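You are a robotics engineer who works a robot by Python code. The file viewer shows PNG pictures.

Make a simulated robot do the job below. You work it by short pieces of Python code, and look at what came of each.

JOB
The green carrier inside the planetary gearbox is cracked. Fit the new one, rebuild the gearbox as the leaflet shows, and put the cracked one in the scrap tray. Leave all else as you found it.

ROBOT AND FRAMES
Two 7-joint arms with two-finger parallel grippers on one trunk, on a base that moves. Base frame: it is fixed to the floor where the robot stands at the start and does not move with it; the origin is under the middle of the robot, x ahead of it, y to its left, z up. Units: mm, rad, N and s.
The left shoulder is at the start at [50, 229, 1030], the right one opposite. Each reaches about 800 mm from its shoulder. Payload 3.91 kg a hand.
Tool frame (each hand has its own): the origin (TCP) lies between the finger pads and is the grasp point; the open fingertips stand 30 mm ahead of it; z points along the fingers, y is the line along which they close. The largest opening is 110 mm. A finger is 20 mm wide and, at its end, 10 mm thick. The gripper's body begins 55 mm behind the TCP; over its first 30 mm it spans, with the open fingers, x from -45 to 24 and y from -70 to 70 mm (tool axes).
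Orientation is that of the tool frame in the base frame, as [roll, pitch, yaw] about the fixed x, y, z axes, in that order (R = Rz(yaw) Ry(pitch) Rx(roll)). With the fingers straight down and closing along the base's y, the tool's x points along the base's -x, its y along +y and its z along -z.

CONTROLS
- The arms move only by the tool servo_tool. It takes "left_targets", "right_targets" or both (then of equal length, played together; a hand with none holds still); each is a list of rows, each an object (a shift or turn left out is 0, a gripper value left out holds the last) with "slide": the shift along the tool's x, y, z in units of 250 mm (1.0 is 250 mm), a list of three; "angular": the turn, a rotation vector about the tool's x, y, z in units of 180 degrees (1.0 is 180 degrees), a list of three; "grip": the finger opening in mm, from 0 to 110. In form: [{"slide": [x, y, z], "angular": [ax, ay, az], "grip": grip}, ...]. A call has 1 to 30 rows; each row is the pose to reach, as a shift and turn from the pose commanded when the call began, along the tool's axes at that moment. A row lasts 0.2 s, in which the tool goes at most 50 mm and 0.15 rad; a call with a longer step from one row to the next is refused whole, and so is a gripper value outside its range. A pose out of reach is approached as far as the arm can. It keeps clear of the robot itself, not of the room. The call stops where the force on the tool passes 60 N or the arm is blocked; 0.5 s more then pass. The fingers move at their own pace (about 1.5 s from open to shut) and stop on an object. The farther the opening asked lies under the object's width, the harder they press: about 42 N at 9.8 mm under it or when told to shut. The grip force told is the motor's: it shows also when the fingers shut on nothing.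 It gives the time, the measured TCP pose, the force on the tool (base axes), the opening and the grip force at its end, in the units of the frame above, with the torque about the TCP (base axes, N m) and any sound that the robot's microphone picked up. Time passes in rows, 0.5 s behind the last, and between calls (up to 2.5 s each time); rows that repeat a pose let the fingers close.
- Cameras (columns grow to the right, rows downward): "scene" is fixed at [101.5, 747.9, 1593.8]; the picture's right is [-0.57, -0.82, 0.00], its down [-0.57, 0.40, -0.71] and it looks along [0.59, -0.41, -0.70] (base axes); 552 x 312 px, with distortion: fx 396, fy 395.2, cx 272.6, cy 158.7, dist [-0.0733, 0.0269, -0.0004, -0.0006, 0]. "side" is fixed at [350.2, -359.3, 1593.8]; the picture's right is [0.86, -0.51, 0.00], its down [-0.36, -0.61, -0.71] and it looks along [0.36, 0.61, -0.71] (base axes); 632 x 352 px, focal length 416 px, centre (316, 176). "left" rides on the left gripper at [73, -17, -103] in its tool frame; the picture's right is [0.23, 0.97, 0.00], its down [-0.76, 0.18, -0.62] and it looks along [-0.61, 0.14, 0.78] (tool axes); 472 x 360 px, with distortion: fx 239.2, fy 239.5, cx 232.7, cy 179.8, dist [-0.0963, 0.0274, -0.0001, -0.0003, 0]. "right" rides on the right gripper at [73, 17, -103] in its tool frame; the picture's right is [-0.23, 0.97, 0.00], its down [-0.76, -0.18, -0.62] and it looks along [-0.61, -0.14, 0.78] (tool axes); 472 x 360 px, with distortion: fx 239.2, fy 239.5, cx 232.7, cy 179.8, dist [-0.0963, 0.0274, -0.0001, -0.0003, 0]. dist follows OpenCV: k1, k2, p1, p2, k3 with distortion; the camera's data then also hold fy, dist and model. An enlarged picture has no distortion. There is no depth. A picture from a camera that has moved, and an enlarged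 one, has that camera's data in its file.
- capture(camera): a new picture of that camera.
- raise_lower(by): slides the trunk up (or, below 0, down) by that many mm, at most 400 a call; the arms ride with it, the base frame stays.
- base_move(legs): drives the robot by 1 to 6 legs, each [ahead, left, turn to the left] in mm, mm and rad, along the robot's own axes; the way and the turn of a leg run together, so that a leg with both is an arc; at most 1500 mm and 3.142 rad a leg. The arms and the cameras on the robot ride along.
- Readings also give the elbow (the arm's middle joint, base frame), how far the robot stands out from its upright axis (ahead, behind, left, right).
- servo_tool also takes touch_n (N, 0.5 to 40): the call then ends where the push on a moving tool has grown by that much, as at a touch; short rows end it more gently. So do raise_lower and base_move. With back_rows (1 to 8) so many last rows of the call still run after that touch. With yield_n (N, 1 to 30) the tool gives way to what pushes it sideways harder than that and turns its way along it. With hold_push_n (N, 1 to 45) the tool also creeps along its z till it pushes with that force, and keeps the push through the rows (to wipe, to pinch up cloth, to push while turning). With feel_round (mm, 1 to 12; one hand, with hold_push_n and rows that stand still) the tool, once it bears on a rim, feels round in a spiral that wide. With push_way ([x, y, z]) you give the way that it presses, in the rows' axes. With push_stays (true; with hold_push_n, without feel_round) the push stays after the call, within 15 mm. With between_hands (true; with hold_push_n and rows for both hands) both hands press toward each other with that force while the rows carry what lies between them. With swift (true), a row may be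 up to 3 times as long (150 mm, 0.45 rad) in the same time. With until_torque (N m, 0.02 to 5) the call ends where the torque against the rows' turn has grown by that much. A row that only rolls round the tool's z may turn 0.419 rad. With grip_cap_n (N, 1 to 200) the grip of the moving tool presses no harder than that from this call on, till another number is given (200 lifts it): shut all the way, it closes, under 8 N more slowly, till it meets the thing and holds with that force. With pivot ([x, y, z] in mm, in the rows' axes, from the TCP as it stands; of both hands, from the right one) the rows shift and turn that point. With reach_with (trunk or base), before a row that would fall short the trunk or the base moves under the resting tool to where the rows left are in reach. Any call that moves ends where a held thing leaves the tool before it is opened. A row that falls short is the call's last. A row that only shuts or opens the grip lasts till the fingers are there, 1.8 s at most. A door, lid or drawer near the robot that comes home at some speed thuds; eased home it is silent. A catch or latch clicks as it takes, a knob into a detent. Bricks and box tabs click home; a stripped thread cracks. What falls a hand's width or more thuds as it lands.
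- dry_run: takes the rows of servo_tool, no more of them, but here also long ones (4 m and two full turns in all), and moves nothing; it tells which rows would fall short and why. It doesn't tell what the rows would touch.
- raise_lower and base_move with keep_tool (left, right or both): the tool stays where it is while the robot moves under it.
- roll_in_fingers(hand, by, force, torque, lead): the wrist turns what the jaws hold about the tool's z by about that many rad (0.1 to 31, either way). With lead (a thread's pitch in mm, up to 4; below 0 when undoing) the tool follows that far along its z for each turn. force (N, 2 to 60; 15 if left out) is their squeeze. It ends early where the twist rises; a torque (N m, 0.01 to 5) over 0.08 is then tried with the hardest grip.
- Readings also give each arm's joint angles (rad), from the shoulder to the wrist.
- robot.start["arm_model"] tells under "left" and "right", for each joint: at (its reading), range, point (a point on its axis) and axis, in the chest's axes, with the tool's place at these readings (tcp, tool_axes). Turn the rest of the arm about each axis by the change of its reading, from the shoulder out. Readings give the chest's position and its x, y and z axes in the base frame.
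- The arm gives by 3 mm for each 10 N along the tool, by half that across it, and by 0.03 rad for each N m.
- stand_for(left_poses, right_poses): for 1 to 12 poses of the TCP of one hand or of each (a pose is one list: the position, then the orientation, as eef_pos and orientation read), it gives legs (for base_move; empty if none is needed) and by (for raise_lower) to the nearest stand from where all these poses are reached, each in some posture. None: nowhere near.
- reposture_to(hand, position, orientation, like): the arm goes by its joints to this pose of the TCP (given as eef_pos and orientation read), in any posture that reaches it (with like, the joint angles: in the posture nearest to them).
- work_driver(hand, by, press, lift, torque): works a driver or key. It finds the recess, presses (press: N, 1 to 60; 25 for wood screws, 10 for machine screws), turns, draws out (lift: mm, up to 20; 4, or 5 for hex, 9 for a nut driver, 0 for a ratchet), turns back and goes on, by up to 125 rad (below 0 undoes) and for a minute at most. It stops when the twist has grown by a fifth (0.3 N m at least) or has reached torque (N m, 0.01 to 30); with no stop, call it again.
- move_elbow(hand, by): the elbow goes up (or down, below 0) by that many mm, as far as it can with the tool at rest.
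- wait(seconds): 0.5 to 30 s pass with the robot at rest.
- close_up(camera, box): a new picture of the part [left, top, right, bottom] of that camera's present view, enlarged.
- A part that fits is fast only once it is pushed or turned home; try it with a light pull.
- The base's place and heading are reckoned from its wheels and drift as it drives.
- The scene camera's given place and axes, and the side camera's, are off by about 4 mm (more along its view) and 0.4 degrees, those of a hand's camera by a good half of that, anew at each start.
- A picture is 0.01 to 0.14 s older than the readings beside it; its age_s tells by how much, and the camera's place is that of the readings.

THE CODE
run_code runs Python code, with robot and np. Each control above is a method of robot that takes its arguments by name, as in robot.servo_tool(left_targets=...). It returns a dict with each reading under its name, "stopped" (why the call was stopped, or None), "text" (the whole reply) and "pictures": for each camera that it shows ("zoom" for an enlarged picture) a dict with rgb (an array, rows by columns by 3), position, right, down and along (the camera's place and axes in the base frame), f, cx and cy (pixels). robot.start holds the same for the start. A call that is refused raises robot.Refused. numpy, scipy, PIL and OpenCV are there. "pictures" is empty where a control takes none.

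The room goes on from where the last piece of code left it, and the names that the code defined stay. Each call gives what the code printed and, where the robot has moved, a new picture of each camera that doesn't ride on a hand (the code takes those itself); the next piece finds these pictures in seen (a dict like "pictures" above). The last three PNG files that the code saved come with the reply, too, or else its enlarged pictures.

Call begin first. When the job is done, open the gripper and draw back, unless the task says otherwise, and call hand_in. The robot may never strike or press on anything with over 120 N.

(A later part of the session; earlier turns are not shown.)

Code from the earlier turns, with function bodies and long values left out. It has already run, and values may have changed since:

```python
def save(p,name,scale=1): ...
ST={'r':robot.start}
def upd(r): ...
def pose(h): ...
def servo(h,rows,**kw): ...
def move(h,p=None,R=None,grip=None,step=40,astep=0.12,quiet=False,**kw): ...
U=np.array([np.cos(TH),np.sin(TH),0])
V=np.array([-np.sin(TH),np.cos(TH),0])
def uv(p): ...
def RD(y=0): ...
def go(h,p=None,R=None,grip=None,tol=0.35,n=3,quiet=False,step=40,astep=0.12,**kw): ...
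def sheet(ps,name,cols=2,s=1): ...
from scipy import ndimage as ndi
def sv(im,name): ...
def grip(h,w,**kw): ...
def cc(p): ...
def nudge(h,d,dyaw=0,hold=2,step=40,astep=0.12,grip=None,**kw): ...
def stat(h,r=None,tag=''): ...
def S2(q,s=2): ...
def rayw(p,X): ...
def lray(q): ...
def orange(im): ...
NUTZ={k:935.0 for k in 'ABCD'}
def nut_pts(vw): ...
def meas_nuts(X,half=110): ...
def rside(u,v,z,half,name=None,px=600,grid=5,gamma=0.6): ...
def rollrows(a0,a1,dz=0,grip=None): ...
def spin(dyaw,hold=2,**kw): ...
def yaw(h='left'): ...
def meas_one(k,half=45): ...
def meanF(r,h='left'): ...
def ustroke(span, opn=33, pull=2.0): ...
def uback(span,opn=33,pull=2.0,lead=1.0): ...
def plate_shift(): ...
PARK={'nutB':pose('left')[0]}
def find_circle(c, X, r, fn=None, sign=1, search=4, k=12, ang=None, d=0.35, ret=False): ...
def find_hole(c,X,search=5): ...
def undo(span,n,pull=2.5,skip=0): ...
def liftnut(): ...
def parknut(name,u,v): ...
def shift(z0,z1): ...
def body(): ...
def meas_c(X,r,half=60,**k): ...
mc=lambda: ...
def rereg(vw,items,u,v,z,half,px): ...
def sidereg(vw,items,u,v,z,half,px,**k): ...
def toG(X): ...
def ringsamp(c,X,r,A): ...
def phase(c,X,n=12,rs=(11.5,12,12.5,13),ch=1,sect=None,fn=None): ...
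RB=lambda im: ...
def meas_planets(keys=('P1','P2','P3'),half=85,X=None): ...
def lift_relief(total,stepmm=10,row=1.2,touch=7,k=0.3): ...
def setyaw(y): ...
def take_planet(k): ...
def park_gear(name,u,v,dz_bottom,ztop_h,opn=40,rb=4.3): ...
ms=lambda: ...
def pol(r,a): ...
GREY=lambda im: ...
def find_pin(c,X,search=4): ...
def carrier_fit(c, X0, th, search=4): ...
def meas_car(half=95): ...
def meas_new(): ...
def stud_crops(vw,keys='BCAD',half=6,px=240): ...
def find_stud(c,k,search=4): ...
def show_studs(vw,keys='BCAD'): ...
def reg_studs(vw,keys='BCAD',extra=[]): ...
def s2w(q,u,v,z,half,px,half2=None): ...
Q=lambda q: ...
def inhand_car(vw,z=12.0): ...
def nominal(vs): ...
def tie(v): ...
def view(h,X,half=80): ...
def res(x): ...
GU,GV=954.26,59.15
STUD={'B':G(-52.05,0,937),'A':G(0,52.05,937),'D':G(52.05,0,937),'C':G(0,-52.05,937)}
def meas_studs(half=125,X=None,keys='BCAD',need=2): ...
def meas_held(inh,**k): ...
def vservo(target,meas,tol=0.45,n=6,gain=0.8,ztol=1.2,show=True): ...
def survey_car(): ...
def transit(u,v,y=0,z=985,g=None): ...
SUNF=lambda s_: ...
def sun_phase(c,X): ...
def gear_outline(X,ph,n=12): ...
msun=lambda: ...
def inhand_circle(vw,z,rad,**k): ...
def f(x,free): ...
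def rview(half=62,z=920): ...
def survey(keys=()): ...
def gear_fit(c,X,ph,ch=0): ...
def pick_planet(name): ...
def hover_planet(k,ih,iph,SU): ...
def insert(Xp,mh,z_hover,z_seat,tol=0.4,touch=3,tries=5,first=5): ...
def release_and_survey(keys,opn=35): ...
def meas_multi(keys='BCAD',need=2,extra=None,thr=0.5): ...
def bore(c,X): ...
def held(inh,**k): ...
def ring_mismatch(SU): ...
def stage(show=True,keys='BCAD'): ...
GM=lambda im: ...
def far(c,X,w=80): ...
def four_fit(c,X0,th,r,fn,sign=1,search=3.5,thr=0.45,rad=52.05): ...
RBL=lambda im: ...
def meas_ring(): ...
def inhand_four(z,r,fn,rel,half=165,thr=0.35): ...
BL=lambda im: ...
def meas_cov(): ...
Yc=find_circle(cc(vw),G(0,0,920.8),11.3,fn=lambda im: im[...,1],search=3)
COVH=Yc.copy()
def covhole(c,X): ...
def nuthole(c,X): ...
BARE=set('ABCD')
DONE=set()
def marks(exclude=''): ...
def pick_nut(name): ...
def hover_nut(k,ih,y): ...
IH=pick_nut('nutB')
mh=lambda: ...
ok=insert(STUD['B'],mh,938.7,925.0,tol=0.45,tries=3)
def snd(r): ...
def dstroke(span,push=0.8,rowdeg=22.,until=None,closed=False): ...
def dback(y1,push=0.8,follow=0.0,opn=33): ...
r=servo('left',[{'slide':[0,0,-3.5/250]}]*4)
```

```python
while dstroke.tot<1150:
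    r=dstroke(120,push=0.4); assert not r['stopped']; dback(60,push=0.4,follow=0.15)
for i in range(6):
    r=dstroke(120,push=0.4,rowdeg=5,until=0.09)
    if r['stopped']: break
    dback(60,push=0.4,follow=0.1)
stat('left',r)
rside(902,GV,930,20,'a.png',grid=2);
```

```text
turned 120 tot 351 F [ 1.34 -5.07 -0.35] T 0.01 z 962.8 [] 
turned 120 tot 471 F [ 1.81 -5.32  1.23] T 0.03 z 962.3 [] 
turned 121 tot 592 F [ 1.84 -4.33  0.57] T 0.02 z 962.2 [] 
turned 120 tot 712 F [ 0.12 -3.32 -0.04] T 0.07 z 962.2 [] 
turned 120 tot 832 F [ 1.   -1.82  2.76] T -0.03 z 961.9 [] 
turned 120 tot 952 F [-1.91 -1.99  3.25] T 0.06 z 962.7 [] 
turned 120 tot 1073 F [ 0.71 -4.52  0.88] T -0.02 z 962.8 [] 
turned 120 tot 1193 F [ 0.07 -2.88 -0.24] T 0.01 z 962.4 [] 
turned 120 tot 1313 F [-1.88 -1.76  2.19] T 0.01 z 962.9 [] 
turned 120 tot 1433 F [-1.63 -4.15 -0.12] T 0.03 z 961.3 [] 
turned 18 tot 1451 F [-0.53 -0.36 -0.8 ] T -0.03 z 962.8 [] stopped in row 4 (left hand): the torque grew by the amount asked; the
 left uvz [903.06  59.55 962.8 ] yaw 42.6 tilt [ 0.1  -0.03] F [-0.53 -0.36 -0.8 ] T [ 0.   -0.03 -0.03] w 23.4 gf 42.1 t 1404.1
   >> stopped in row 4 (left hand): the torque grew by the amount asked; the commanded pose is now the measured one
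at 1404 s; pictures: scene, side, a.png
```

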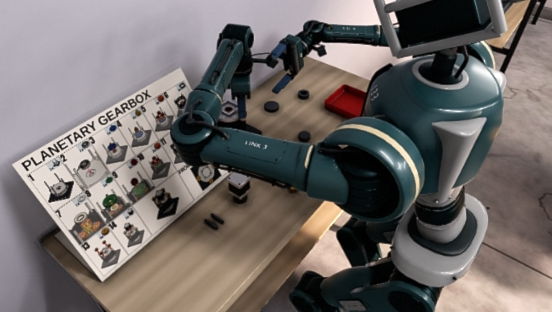

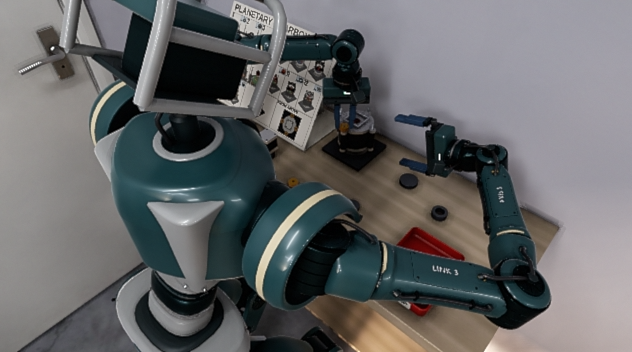

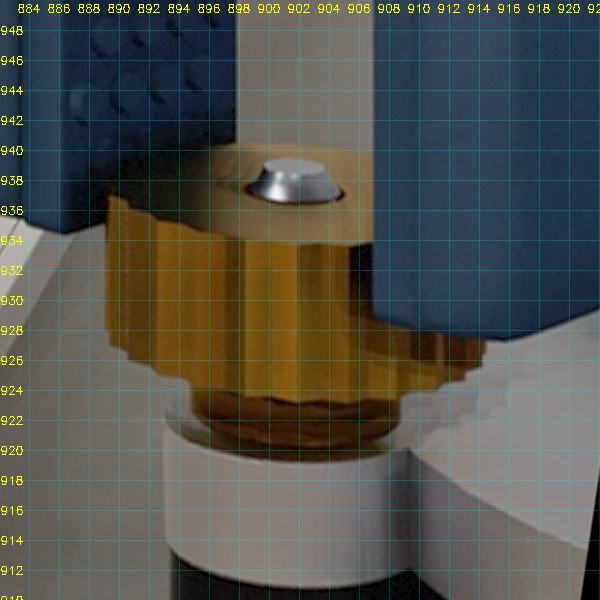

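```python
grip('left',33); nudge('left',[0,0,-2.5]); grip('left',0)
def tq(n=3):
    return np.mean([upd(robot.wait(seconds=0.5))['left_wrist_torque'][2] for i in range(n)])
print(tq(),pose('left')[0][2])
y0=yaw()
for i in range(14):
    r=spin(-3); T=tq(); print('%.1f T %.3f'%(y0-yaw(),T),meanF(ST['r']),snd(r))
    if T>0.2: break
```

```text
0.02666666666666667 960.7
2.9 T 0.050 [-0.05 -3.41 -0.14] []
5.7 T 0.043 [-2.02 -1.38  0.  ] []
8.8 T 0.020 [-2.12 -1.51  0.15] []
11.9 T 0.013 [-1.93 -1.25 -0.2 ] []
14.7 T 0.047 [-2.71 -1.78 -0.09] []
17.9 T 0.063 [-2.64 -1.74 -0.06] []
20.9 T 0.063 [-2.41 -2.05  0.36] []
23.7 T 0.040 [-1.41 -0.32 -2.73] []
26.9 T 0.023 [-0.77 -0.02  0.06] []
30.3 T 0.050 [ 1.57 -1.86 -0.4 ] []
32.7 T 0.070 [-0.7  -0.04  0.08] []
35.8 T 0.030 [-0.66 -0.18 -0.45] []
38.8 T 0.017 [-0.46 -0.18 -0.18] []
41.8 T 0.040 [-0.56 -3.28 -0.31] []
at 1440 s; pictures: scene, side
```

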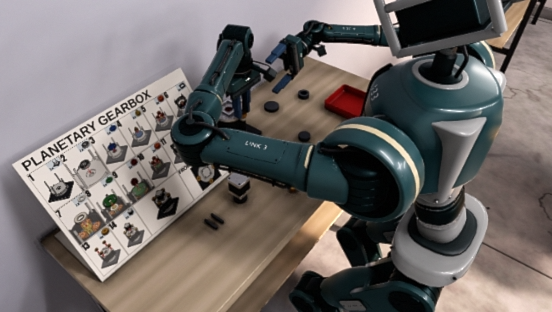

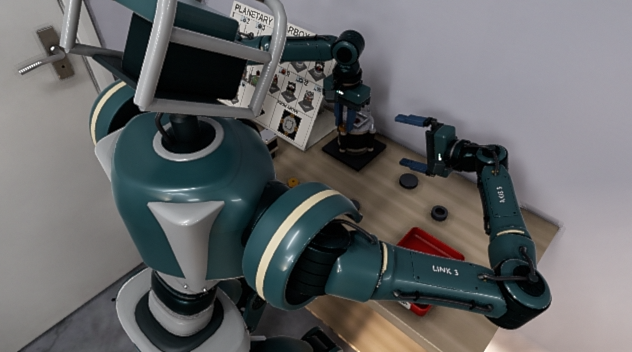

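```python
dstroke.tot+=y0-yaw()
def creep(ylo,step=5,Tmax=0.2,n=2):
    out=[]
    while yaw()-step>ylo:
        ya=yaw(); r=spin(-step); T=tq(n); dstroke.tot+=ya-yaw(); out.append('%.0f:%.2f'%(dstroke.tot,T))
        if snd(r): out.append(str(snd(r)))
        if T>Tmax or snd(r): print(' '.join(out)); return True
    print(' '.join(out)); return False
if not creep(-60):
    dback(60,push=0); grip('left',0); creep(-60)
rside(902,GV,930,20,'a.png',grid=2);
```

```text
1498:0.04 1503:0.05 1508:0.06 1513:0.06 1518:0.07 1523:0.06 1528:0.10 1533:0.06 1538:0.04 1543:0.08 1548:0.10 1553:0.08
1557:0.08 1562:0.09 1567:0.09 1572:0.07 1577:0.10 1582:0.11 1587:0.12 1592:0.15 1597:0.14 1602:0.14 1607:0.13 1612:0.12 1617:0.11 1622:0.38
at 1489 s; pictures: scene, side, a.png
```

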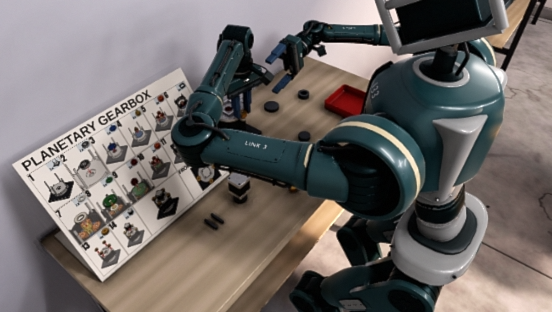

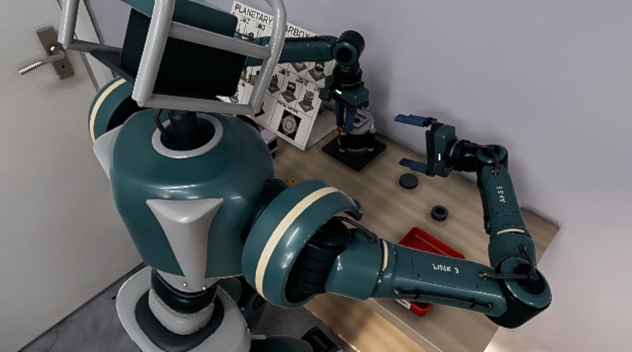

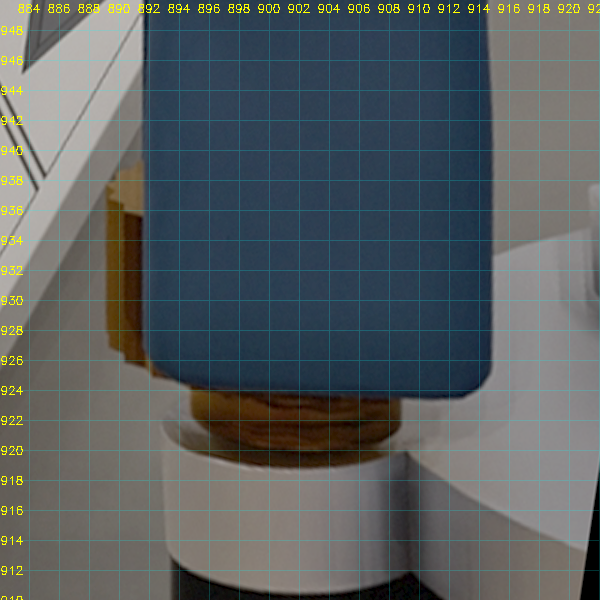

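```python
grip('left',33); nudge('left',[0,0,35],step=5)
BARE.discard('B'); DONE.add('B')
def recentre(k,ztcp,ztop):
    NUTZ[k]=ztop
    vservo(np.r_[STUD[k][:2],ztcp],lambda:meas_one(k),n=4,tol=0.8,gain=0.6,ztol=1.0,show=False)
def run_nut(k,yhi,ylo):
    span=yhi-ylo; dstroke.tot=0
    F=meanF(upd(robot.wait(seconds=0.5))); nudge('left',(U*F[0]+V*F[1]).clip(-4,4)*0.25)
    r=dstroke(yaw()-ylo,push=1.2,closed=True); dback(yhi,push=1.2)
    while dstroke.tot<200:
        r=dstroke(span,push=1.0); assert not r['stopped']
        if dstroke.tot>=200:
            r=servo('left',[{'slide':[0,0,-3.5/250]}]*4); Fz=meanF(r)[2]; print('pull',Fz); servo('left',[{'slide':[0,0,3.5/250]}]*2)
        dback(yhi,push=1.0)
    assert Fz<-2,'thread not caught'
    nxt=300
    while dstroke.tot+span<1490:
        if dstroke.tot>nxt:
            top_=939.2-dstroke.tot/360; recentre(k,max(960.3,top_+23),top_); nxt+=400
        dn=servo('left',[{'grip':0},{'grip':0}]); y0=yaw(); rows=rollrows(0,-span); r=servo('left',rows+[rows[-1]]*3); dstroke.tot+=y0-yaw()
        print('%.0f:T%.2f/F%.0f'%(dstroke.tot,r['left_wrist_torque'][2],np.linalg.norm(meanF(r))),snd(r) or '',end=' ')
        assert not r['stopped'] and r['left_wrist_torque'][2]<0.2
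        dback(yhi,push=0,follow=0.08)
    print(); recentre(k,960.0,935.2)
    for i in range(6):
        grip('left',0)
        if creep(ylo-2,step=4,Tmax=0.22): break
        dback(yhi,push=0)
    else: raise RuntimeError('not tight')
    grip('left',33); stat('left')
IH=pick_nut('nutD'); 
transit(GU,GV,y=28,z=1000)
Rt=RD(28); r=move('left',np.r_[STUD['D'][:2],958]-Rt@IH,Rt,step=4,touch_n=4,quiet=True); assert not r['stopped']
mh=lambda: held(IH,**marks())
vservo(np.r_[STUD['D'][:2],945],mh,n=3,tol=0.8,gain=0.75); print(meas_multi.used,meas_multi.err)
ok=insert(STUD['D'],mh,938.7,924.7,tol=0.45,tries=3); print(ok,meas_multi.used)
rside(1006,GV,932,20,'a.png',grid=2);
```

```text
[-0.79  0.22 23.43] 1.1847151517868042
 left uvz [738.2   41.03 857.2 ] yaw 0.2 tilt [-0.    0.21] F [ 0.12 -0.15  0.  ] T [0.03 0.02 0.03] w 23.2 gf 41.6 t 1505.4
in hand [-0.82 -0.06 23.41] 1.23
  vs off [-1.2  -1.05 12.78]
  vs off [-0.1  -0.14  3.78]
  vs off [-0.11 -0.16  1.22]
Ax 0.16016336335445658
start [ 0.41 -0.03] 939.1791610242024
  -> [ 0.65 -0.88] z 933.93 F [-0.28  0.34 -0.29]  []
  -> [ 0.88 -0.58] z 927.47 F [-0.35  0.21 -0.6 ] touch []
  -> [0.54 0.04] z 925.29 F [ 0.83 -0.36 -1.8 ] touch []
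True Ax
at 1530 s; pictures: scene, side, a.png
```

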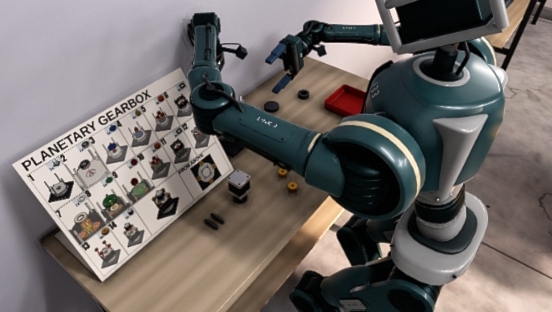

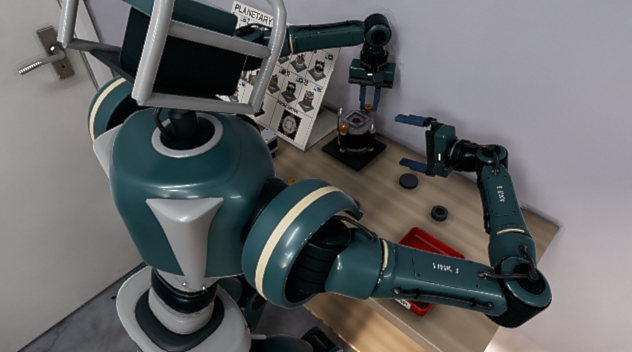

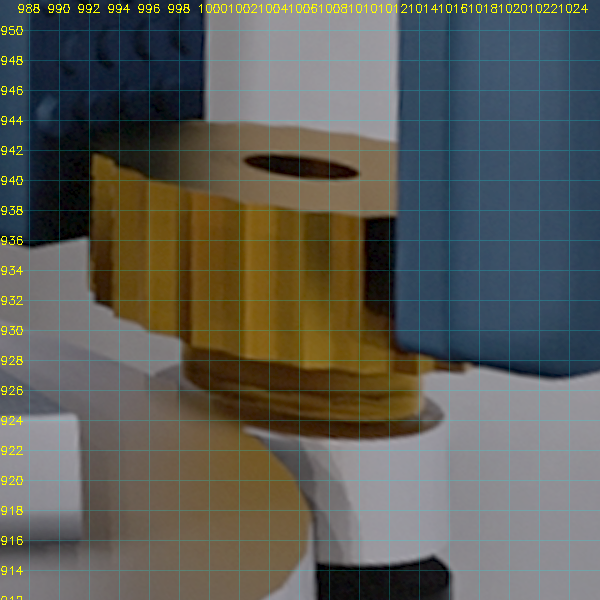

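```python
run_nut('D',30,-30)
nudge('left',[0,0,30],step=5); nudge('left',-U*50+[0,0,5],step=10)
BARE.discard('D'); DONE.add('D')
sv(rside(GU,GV,925,65,px=1100,grid=0)[300:750],'a.png')
```

```text
turned 58 tot 58 F [ 2.06  0.98 -0.44] T 0.04 z 963.1 [] 
turned 60 tot 118 F [-1.73  2.75  2.23] T 0.05 z 963.5 [] 
turned 60 tot 179 F [0.46 0.06 2.22] T 0.03 z 961.9 [] 
turned 60 tot 239 F [-0.12  1.09  0.02] T -0.03 z 963.1 [] 
pull -8.71
299:T0.02/F3  359:T0.05/F3  419:T0.01/F3  479:T-0.01/F0  540:T0.00/F3  600:T0.04/F4  660:T0.00/F4  720:T0.02/F1  781:T0.01/F3  841:T0.02/F4  901:T0.00/F3  962:T0.00/F4  1022:T0.04/F3  1082:T0.04/F2  1142:T-0.01/F4  1202:T0.05/F5  1262:T0.06/F4  1322:T0.06/F3  1382:T0.10/F1  1442:T0.05/F1  
1446:0.08 1449:0.07 1454:0.07 1458:0.08 1461:0.35
 left uvz [1005.87   59.05  960.5 ] yaw 10.1 tilt [ 0.14 -0.13] F [-0.54 -0.04 -0.3 ] T [0.   0.01 0.  ] w 33.1 gf 0.1 t 1660.0
at 1664 s; pictures: scene, side, a.png
```

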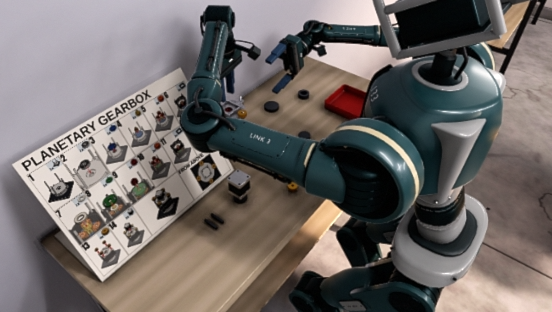

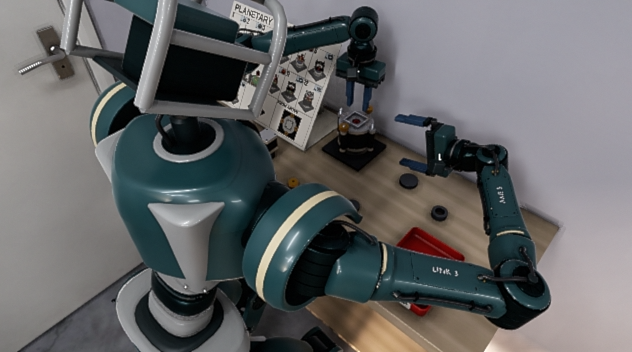

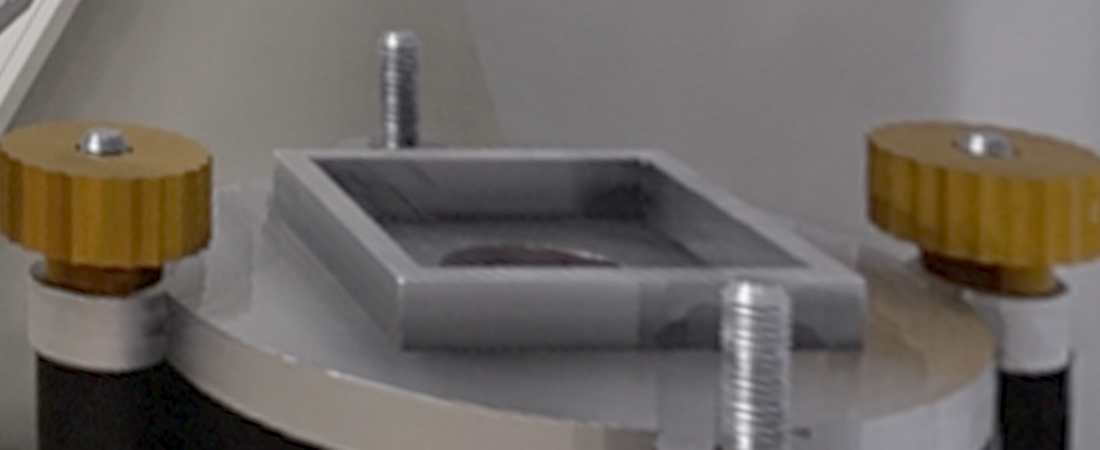

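```python
a=rside(902.2,GV+0.45,932,14,px=560,grid=1); b=rside(1006.3,GV-0.45,932,14,px=560,grid=1)
sheet([a,b],'a.png')
```

```text
at 1664 s; pictures: a.png
```

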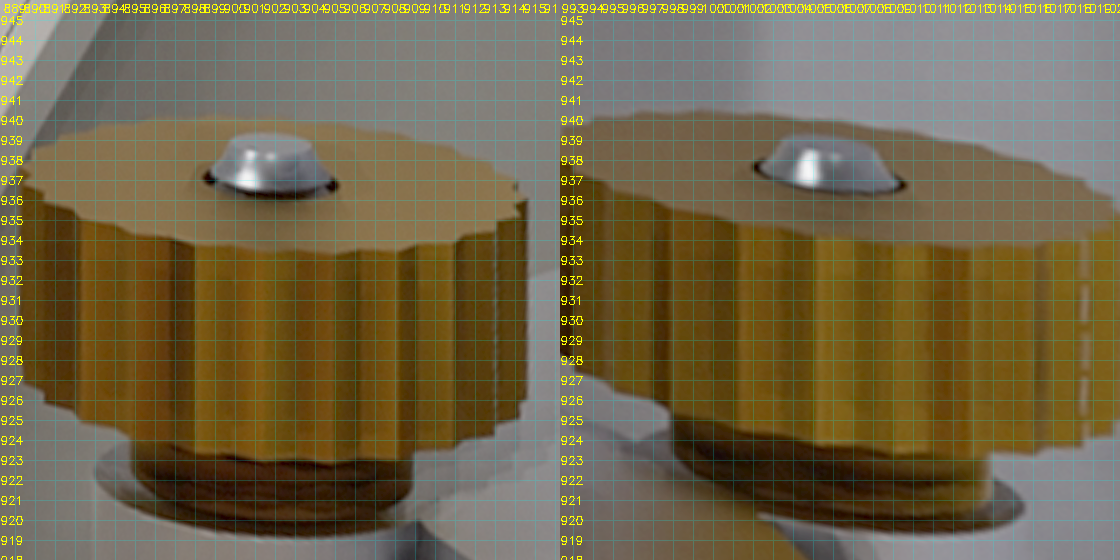

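```python
setyaw(28)
r=move('left',np.r_[STUD['D'][:2],978],RD(28),step=4,touch_n=4,quiet=True); assert not r['stopped']
NUTZ['D']=935.2
vservo(np.r_[STUD['D'][:2],960.3],lambda:meas_one('D'),n=6,tol=0.6,gain=0.7,ztol=1.0,show=False)
grip('left',0); print(tq())
dstroke.tot=0
creep(-30,step=1.5,Tmax=0.33)
grip('left',33); stat('left')
```

```text
0.01
1:0.28 3:0.22 4:0.20 6:0.19 7:0.12 9:0.15 11:0.06 12:0.11 13:0.14 15:0.21 16:0.28 17:0.37
 left uvz [1006.74   59.83  960.7 ] yaw 10.5 tilt [-0.01 -0.27] F [0.72 0.3  0.6 ] T [ 0.01 -0.04 -0.01] w 33.2 gf 0.2 t 1695.8
at 1696 s; pictures: scene, side, 2534_zoom.png, 2537_zoom.png, 2540_zoom.png
```

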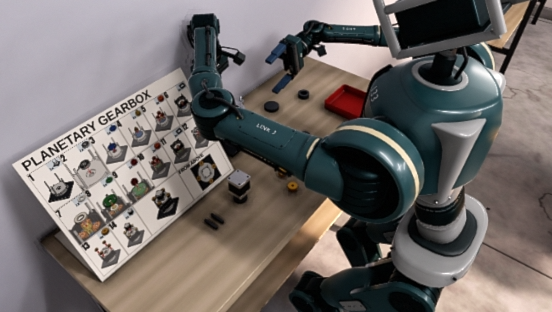

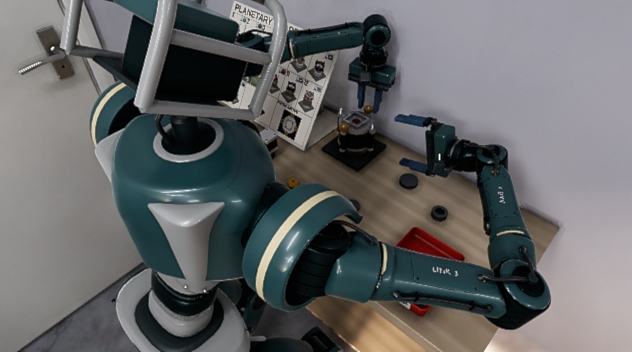

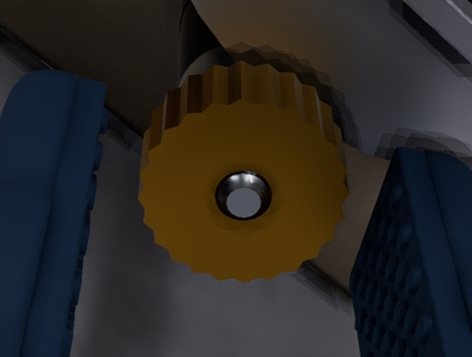

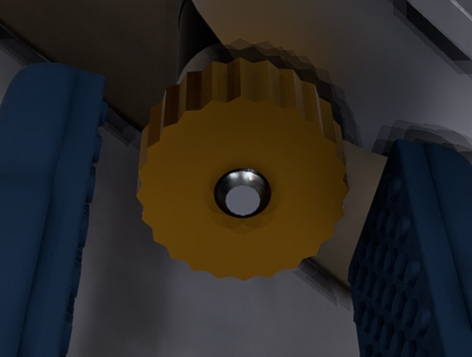

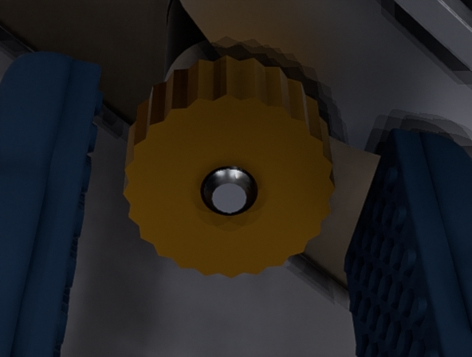

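```python
def knurl(vw,k,z=935.1):
    c=cc(vw); X=np.r_[STUD[k][:2],z]; Y=find_hole(c,X); d=uv(Y-np.array(c['position'])); a0=np.degrees(np.arctan2(d[1],d[0]))
    out=[]
    for n in (24,):
        A=np.radians(a0+np.arange(-75,75,0.5)); tot=0
        for r_ in (11.3,11.6,11.9):
            s_=ringsamp(c,Y,r_,A); g=s_[:,0]-s_[:,2]; g=g-ndi.gaussian_filter1d(g,20); tot+=(g*np.hanning(len(A))*np.exp(1j*n*A)).sum()
        out.append((round(np.degrees(np.angle(tot))/n%(360/n),2),round(abs(tot))))
    return out
def nutview(k): return view('left',np.r_[STUD[k][:2],935.1],40)
print(knurl(meas_one.vw,'D'),knurl(nutview('D'),'D'))
grip('left',0); creep(-30,step=1.5,Tmax=0.33) if False else None
out=[]
for i in range(4):
    spin(-1.5); out.append(round(tq(2),2))
print(out); grip('left',33); vw=nutview('D'); print(knurl(vw,'D'),yaw()); save(vw,'a.png')
```

```text
[(np.float64(12.46), 1059)] [(np.float64(12.52), 1602)]
[np.float64(0.4), np.float64(0.45), np.float64(0.46), np.float64(0.4)]
[(np.float64(12.31), 1401)] 3.5896202921703946
at 1705 s; pictures: scene, side, a.png
```

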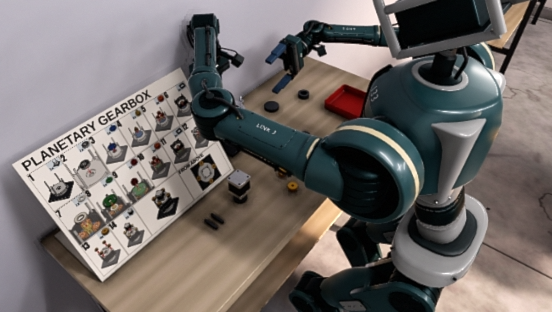

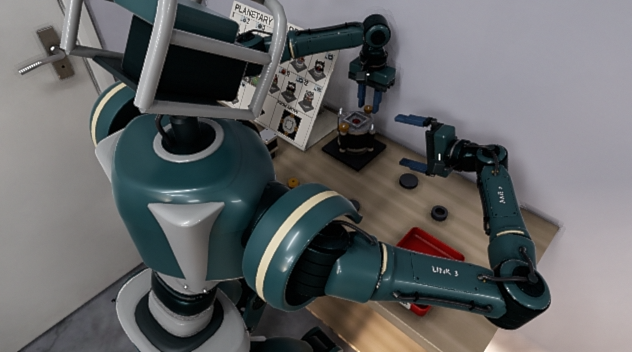

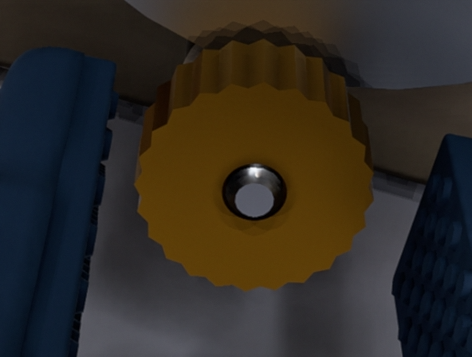

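```python
r=nudge('left',[0,0,30],step=5); r=nudge('left',-U*50+[0,0,5],step=10)
print(uv(pose('left')[0]), yaw())
```

```text
[954.61  63.29 994.8 ] 3.5896202921703946
at 1708 s; pictures: scene, side
```

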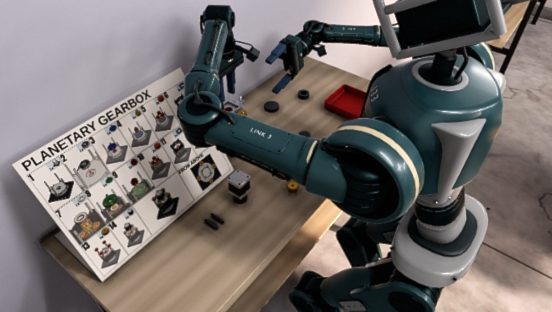

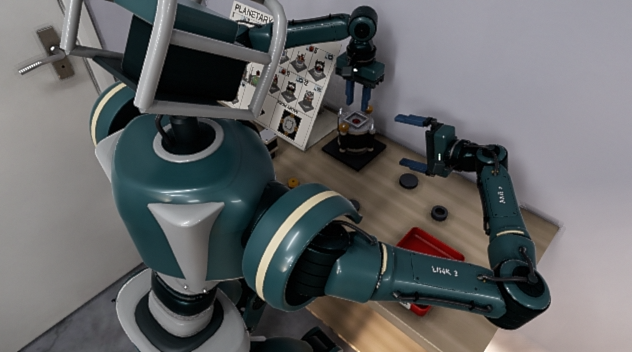

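```python
def run_nut(k,yhi,ylo):
    span=yhi-ylo; dstroke.tot=0
    F=meanF(upd(robot.wait(seconds=0.5))); nudge('left',(U*F[0]+V*F[1]).clip(-4,4)*0.25)
    r=dstroke(yaw()-ylo,push=1.2,closed=True); dback(yhi,push=1.2)
    while dstroke.tot<200:
        r=dstroke(span,push=1.0); assert not r['stopped']
        if dstroke.tot>=200:
            r=servo('left',[{'slide':[0,0,-3.5/250]}]*4); Fz=meanF(r)[2]; print('pull',Fz); servo('left',[{'slide':[0,0,3.5/250]}]*2)
        dback(yhi,push=1.0)
    assert Fz<-2,'thread not caught'
    run_rest(k,yhi,ylo)
def run_rest(k,yhi,ylo,nxt=300):
    span=yhi-ylo
    while dstroke.tot+span<1350:
        if dstroke.tot>nxt:
            top_=939.2-dstroke.tot/360; recentre(k,max(960.3,top_+23),top_); nxt+=400
        dn=servo('left',[{'grip':0},{'grip':0}]); y0=yaw(); rows=rollrows(0,-span); r=servo('left',rows+[rows[-1]]*3); dstroke.tot+=y0-yaw()
        print('%.0f:T%.2f/F%.0f'%(dstroke.tot,r['left_wrist_torque'][2],np.linalg.norm(meanF(r))),snd(r) or '',end=' ')
        assert not r['stopped'] and r['left_wrist_torque'][2]<0.2
        dback(yhi,push=0,follow=0.08)
    print(); recentre(k,960.0,935.2)
    for i in range(9):
        grip('left',0)
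        if creep(ylo-2,step=4,Tmax=0.22): break
        dback(yhi,push=0)
    else: raise RuntimeError('not tight')
    grip('left',33); stat('left')
print(PARK.keys(), uv(PARK['nutC']), uv(PARK['nutA']))
IH=pick_nut('nutC')
sv([view('left',pose('left')[0]-[0,0,22],45)]) if False else None
```

```text
dict_keys(['nutB', 'nutC', 'nutD', 'nutA', 'P3', 'P2', 'P1', 'sun']) [741.88  91.16 835.  ] [692.41 117.58 835.  ]
[ 0.94  0.77 21.83] 1.1774914264678955
 left uvz [743.3   91.71 855.5 ] yaw 0.2 tilt [-0.34 -0.03] F [-0.09  0.02  0.11] T [-0.02 -0.    0.01] w 23.7 gf 41.8 t 1720.7
in hand [ 0.74 -0.22 21.81] 1.2
at 1723 s; pictures: scene, side, 2635_zoom.png, 2638_zoom.png, 2641_zoom.png
```

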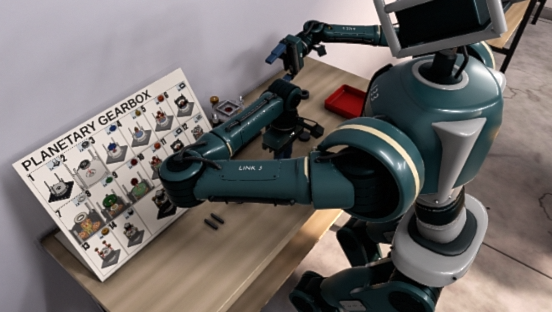

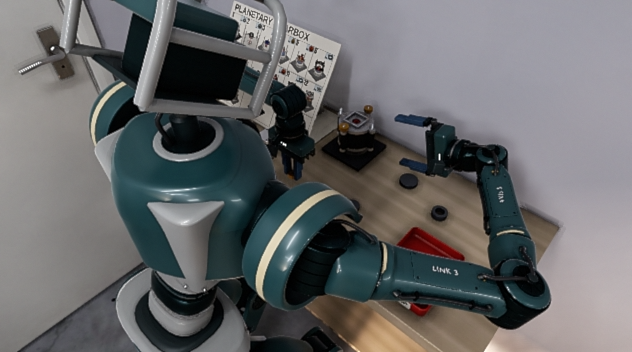

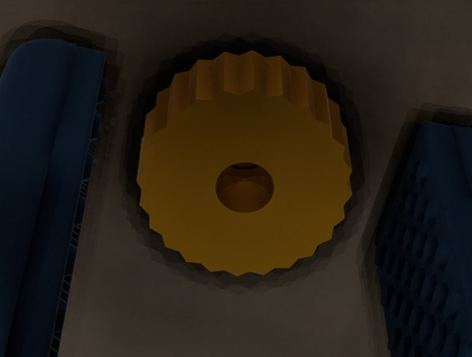

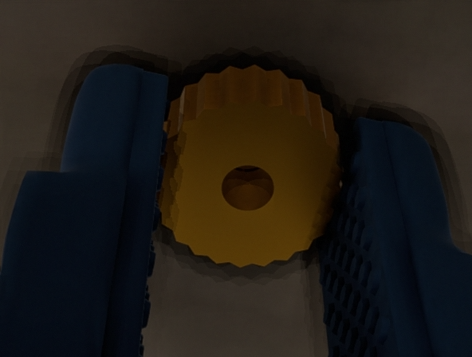

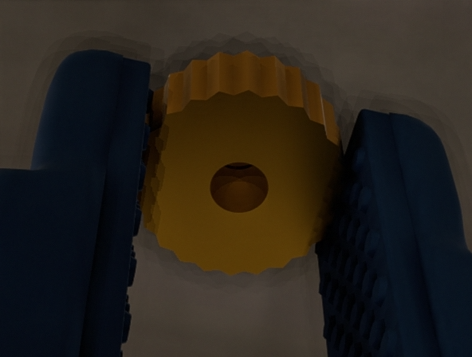

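```python
k='C'
hover_nut(k,IH,10)
mh=lambda: held(IH,**marks())
tp,tR=vservo(np.r_[STUD[k][:2],945],mh,n=3,tol=0.8,gain=0.75)
print(uv(tp-STUD[k]))
vw=view('left',np.r_[STUD[k][:2],937],50)
rside(*uv(STUD[k])[:2],935,40,'rs.png')
```

```text
vs off [ 1.28 -1.71 12.75]
  vs off [ 0.64 -0.64  3.36]
  vs off [ 0.02  0.23 -0.15]
[0.02 0.23 7.85]
at 1733 s; pictures: scene, side, rs.png
```

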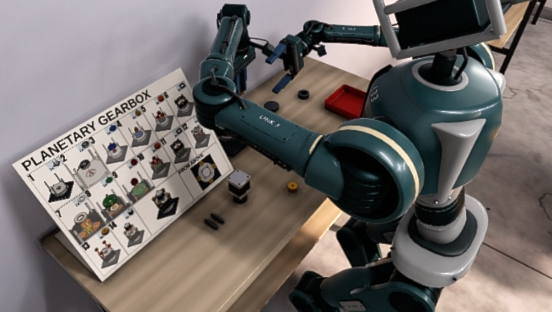

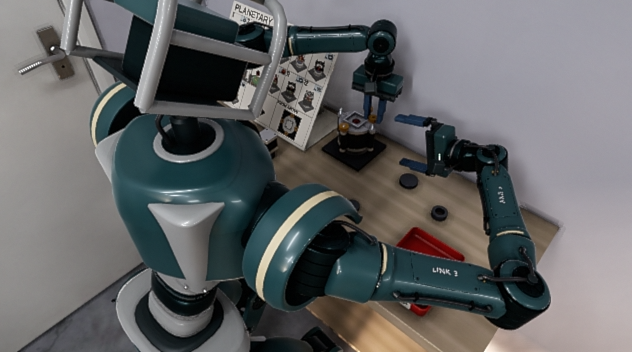

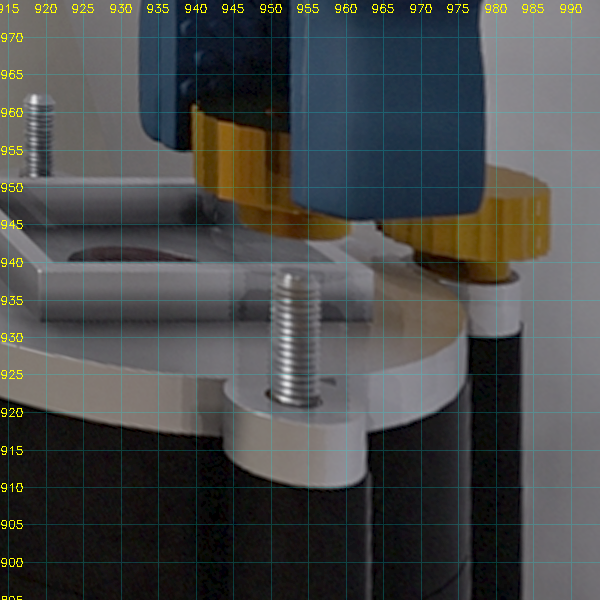

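```python
ok=insert(STUD[k],mh,938.7,924.7,tol=0.45,tries=3); print(ok); stat('left')
rside(*uv(STUD[k])[:2],935,40,'rs.png')
```

```text
start [ 0.63 -0.02] 939.2664414048928
  -> [0.35 0.15] z 933.85 F [ 0.39 -0.25 -0.23]  []
  -> [-0.1  -0.51] z 926.46 F [0.63 0.01 0.  ] touch []
  -> [-0.07 -0.5 ] z 926.38 F [ 2.07 -2.43 -0.9 ] touch []
  -> [ 0.   -0.48] z 926.34 F [ 0.69 -2.83 -0.9 ] touch []
False
 left uvz [954.24   6.63 962.8 ] yaw 9.7 tilt [ 0.2  -0.17] F [ 0.69 -2.83 -0.9 ] T [-0.03 -0.03  0.03] w 23.5 gf 41.8 t 1748.1
at 1748 s; pictures: scene, side, rs.png
```

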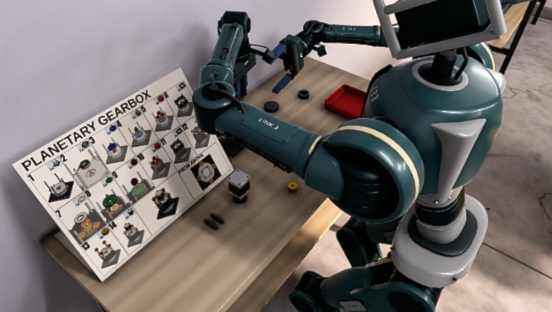

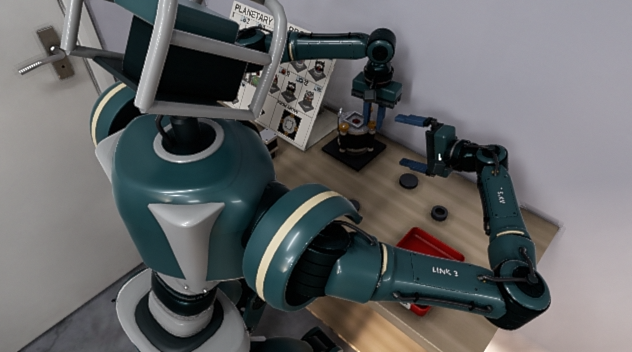

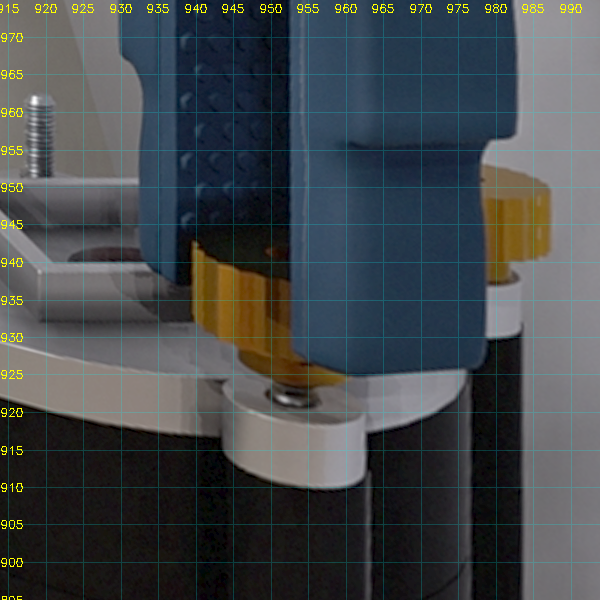

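```python
r=nudge('left',U*0.15-V*0.4+[0,0,-2.5],step=0.5,touch_n=5); p=mh()[0]; print(uv(p-STUD[k])[:2],p[2],meanF(r),r['stopped'],snd(r))
print(meanF(upd(robot.wait(seconds=0.5)))); stat('left')
```

```text
[-0.05 -0.53] 926.46226841047 [-0.3  -2.74  5.68] stopped in row 8 (left hand): the force on the tool changed by as much as was asked; the commanded pose now lies on the row's line, as far along as the tool got []
[-0.04 -0.25 -0.06]
 left uvz [954.24   6.63 962.8 ] yaw 9.7 tilt [ 0.19 -0.12] F [-0.2   0.38  0.  ] T [ 0.03 -0.02  0.01] w 23.5 gf 41.9 t 1750.6
at 1751 s; pictures: scene, side, 2783_zoom.png, 2784_zoom.png, 2785_zoom.png
```

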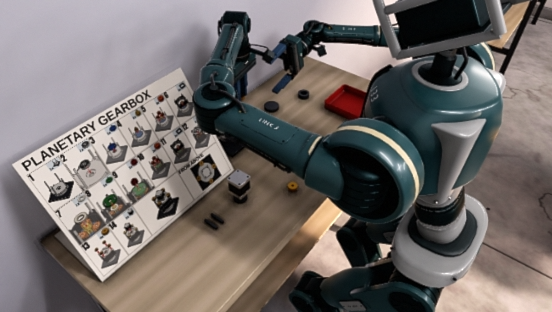

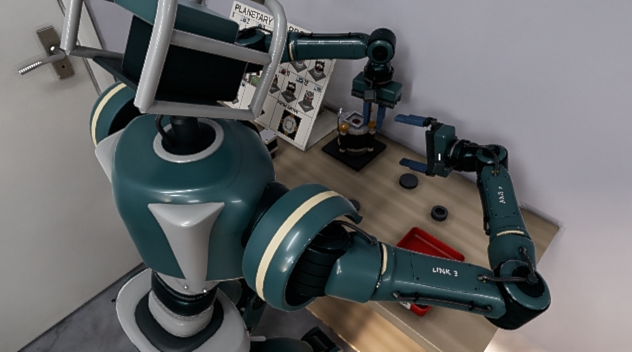

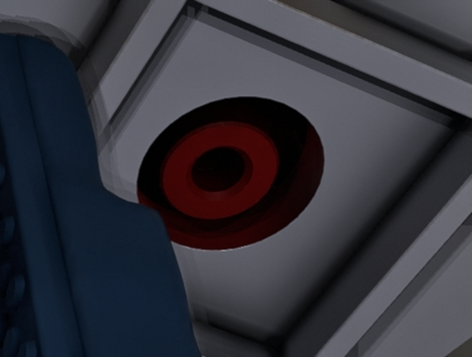

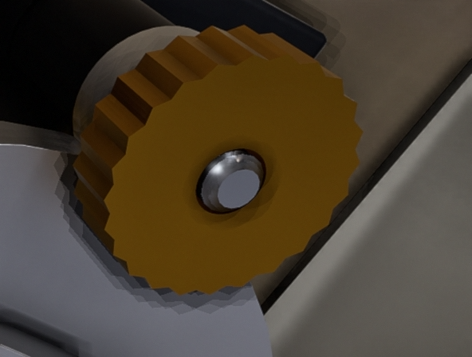

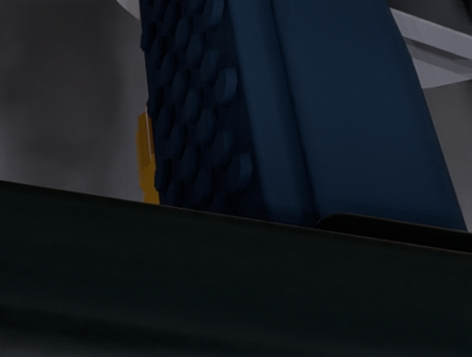

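```python
vw=view('left',np.r_[STUD[k][:2],940],35); save(vw['rgb'],'a.png') if False else None
from PIL import Image
Image.fromarray(np.clip(vw['rgb']*2.0,0,255).astype('uint8')).save('a.png')
rside(*uv(STUD[k])[:2],925,20,'rs.png')
```

```text
at 1751 s; pictures: a.png, rs.png
```

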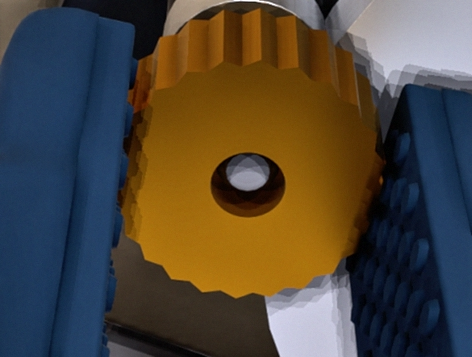

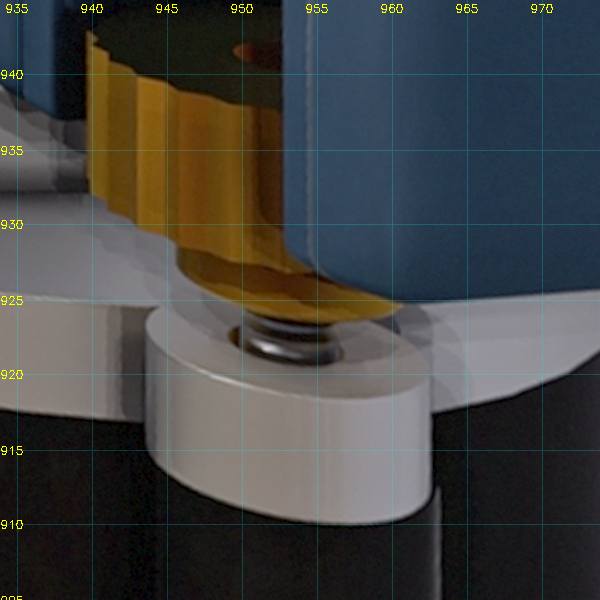

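```python
run_nut('C',10,-100)
```

```text
turned 110 tot 110 F [-1.47 -0.4   3.1 ] T 0.01 z 962.5 [] 
turned 110 tot 220 F [-2.34 -1.39  2.27] T -0.01 z 961.0 [] 
pull -5.06
330:T0.03/F3  441:T-0.01/F2  551:T0.03/F4  662:T0.04/F3  772:T-0.01/F1  882:T0.01/F3  992:T-0.04/F0  1102:T-0.03/F2  1212:T-0.01/F1  1323:T-0.01/F3  
1327:-0.01 1331:0.01 1334:0.01 1339:-0.01 1343:0.00 1347:0.02 1351:-0.01 1355:0.01 1359:0.01 1363:0.04 1367:0.01 1370:-0.02 1374:0.01 1379:0.02 1383:-0.01 1386:0.02 1391:0.00 1395:0.01 1399:0.04 1403:0.01 1407:0.00 1411:0.03 1415:0.01 1418:0.03 1423:0.06 1427:0.01 1431:0.03
1435:0.04 1439:0.04 1443:0.04 1447:0.02 1451:0.03 1455:0.04 1459:0.06 1463:0.07 1467:0.07 1471:0.08 1475:0.10 1479:0.06 1483:0.06 1487:0.06 1491:0.08 1495:0.08 1499:0.08 1503:0.01 1507:0.09 1511:0.10 1515:0.11 1519:0.11 1523:0.05 1527:0.06 1531:0.07 1535:0.08 1539:0.11 1543:0.10
1547:0.10 1551:0.12 1555:0.11 1559:0.10 1563:0.10 1567:0.10 1571:0.10 1575:0.11 1579:0.11 1583:0.11 1587:0.14 1591:0.12 1595:0.11 1599:0.15 1603:0.11 1607:0.10 1611:0.09 1615:0.15 1619:0.15 1623:0.17 1627:0.18 1631:0.16 1635:0.15 1639:0.14 1643:0.18 1647:0.20 1651:0.15
1655:0.09 1659:0.11 1663:0.16 1667:0.15 1671:0.16 1675:0.17 1679:0.17 1683:0.17 1687:0.14 1691:0.14 1695:0.04 1699:0.12 1703:0.17 1707:0.16 1711:0.18 1715:0.18 1719:0.15 1723:0.16 1727:0.12 1731:0.10 1735:0.16 1739:0.17 1743:0.18 1747:0.17 1751:0.15 1755:0.15 1759:0.15
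1762:0.21 1767:0.17 1771:0.17 1775:0.16 1778:0.13 1783:0.15 1786:0.09 1790:0.12 1795:0.17 1799:0.21 1802:0.18 1807:0.17 1810:0.17 1814:0.16 1819:0.15 1823:0.06 1827:0.15 1831:0.19 1835:0.23
 left uvz [956.59   7.79 959.1 ] yaw -65.7 tilt [ 0.2  -0.35] F [-0.04  0.54  0.5 ] T [ 0.01 -0.03  0.  ] w 33.4 gf 0.0 t 2056.9
at 2057 s; pictures: scene, side, 2842_zoom.png, 2852_zoom.png, 2855_zoom.png
```

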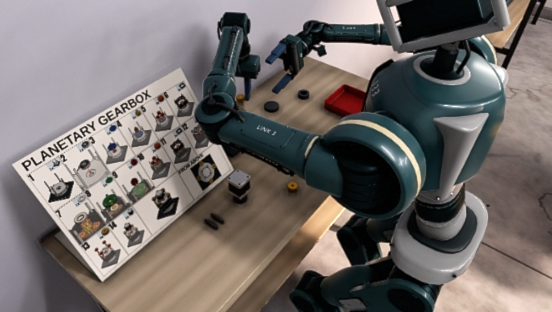

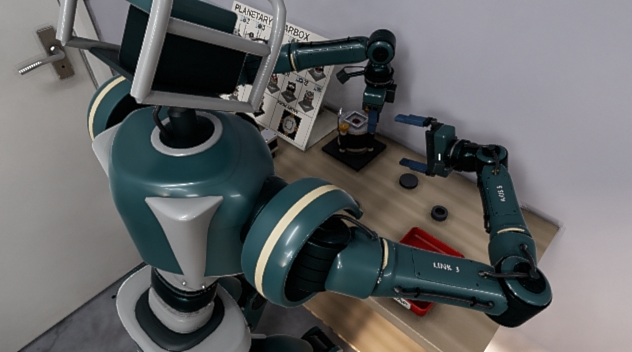

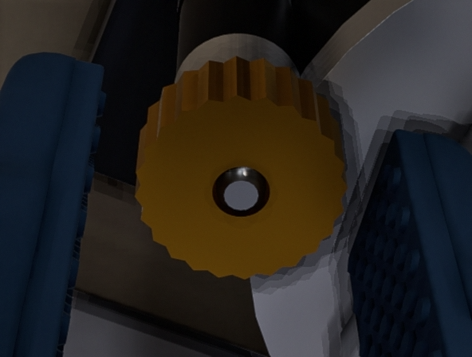

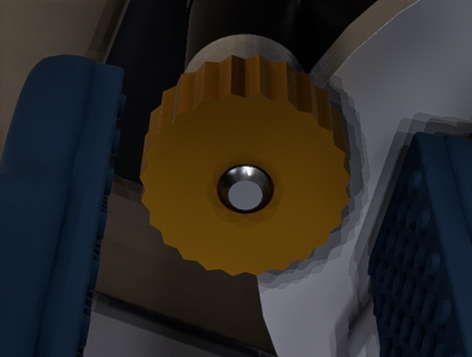

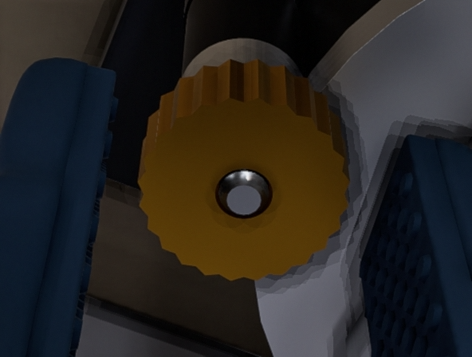

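```python
rside(*uv(STUD[k])[:2],925,20,'rs.png')
dback(10,push=0); recentre(k,960.0,935.2); k0=knurl(nutview(k),k); print(k0)
grip('left',0); print(creep(-60,step=4,Tmax=0.3)); stat('left')
```

```text
[(np.float64(0.6), 2201)]
1838:0.11 1842:0.14 1846:0.13 1850:0.18 1854:0.18 1858:0.16 1862:0.16 1867:0.16 1870:0.12 1874:0.09 1878:0.16 1882:0.18 1886:0.17 1890:0.20 1894:0.21 1898:0.17 1902:0.10
False
 left uvz [954.76   7.62 960.1 ] yaw -58.1 tilt [ 0.42 -0.28] F [-1.9  -1.71  0.6 ] T [ 0.05 -0.05  0.08] w 23.5 gf 41.2 t 2089.9
at 2090 s; pictures: scene, side, rs.png
```

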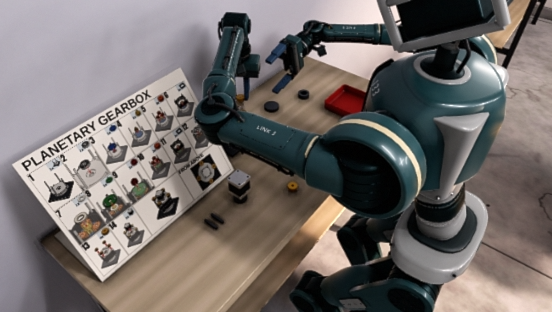

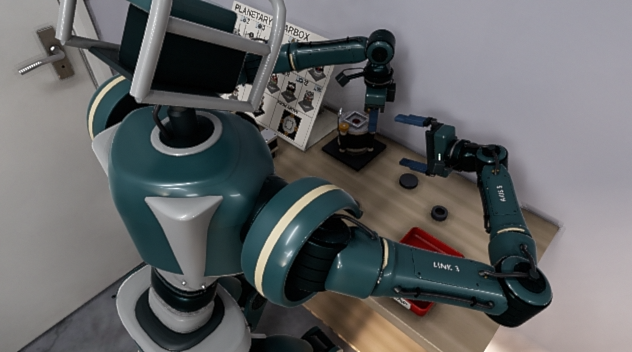

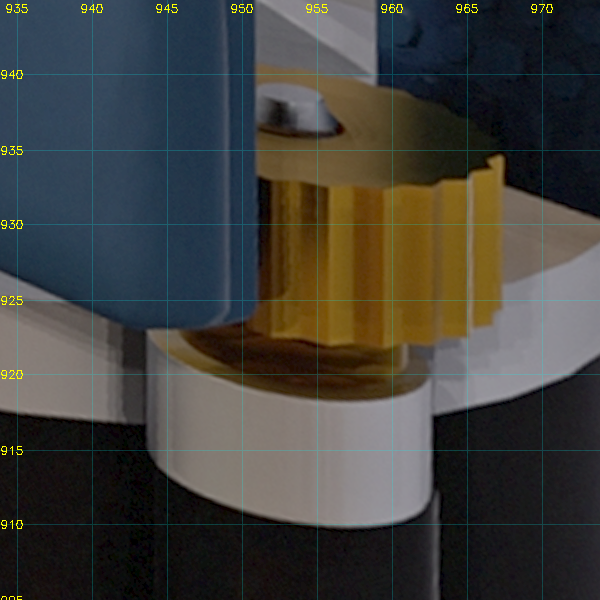

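```python
dback(10,push=0); k1=knurl(nutview(k),k); print(k1)
rside(*uv(STUD[k])[:2],925,20,'rs.png')
grip('left',0); y0=yaw(); print(creep(y0-9,step=4,Tmax=0.3), y0-yaw()); grip('left',33); k2=knurl(nutview(k),k); print(k2)
grip('left',0); y0=yaw(); print(creep(y0-5,step=4,Tmax=0.3), y0-yaw()); grip('left',33); k2=knurl(nutview(k),k); print(k2)
```

```text
[(np.float64(6.84), 1619)]
1906:0.17 1910:0.18
False 7.505747116213826
[(np.float64(5.83), 1289)]
1914:0.12
False 3.7242256683503285
[(np.float64(5.95), 1961)]
at 2102 s; pictures: scene, side, rs.png
```

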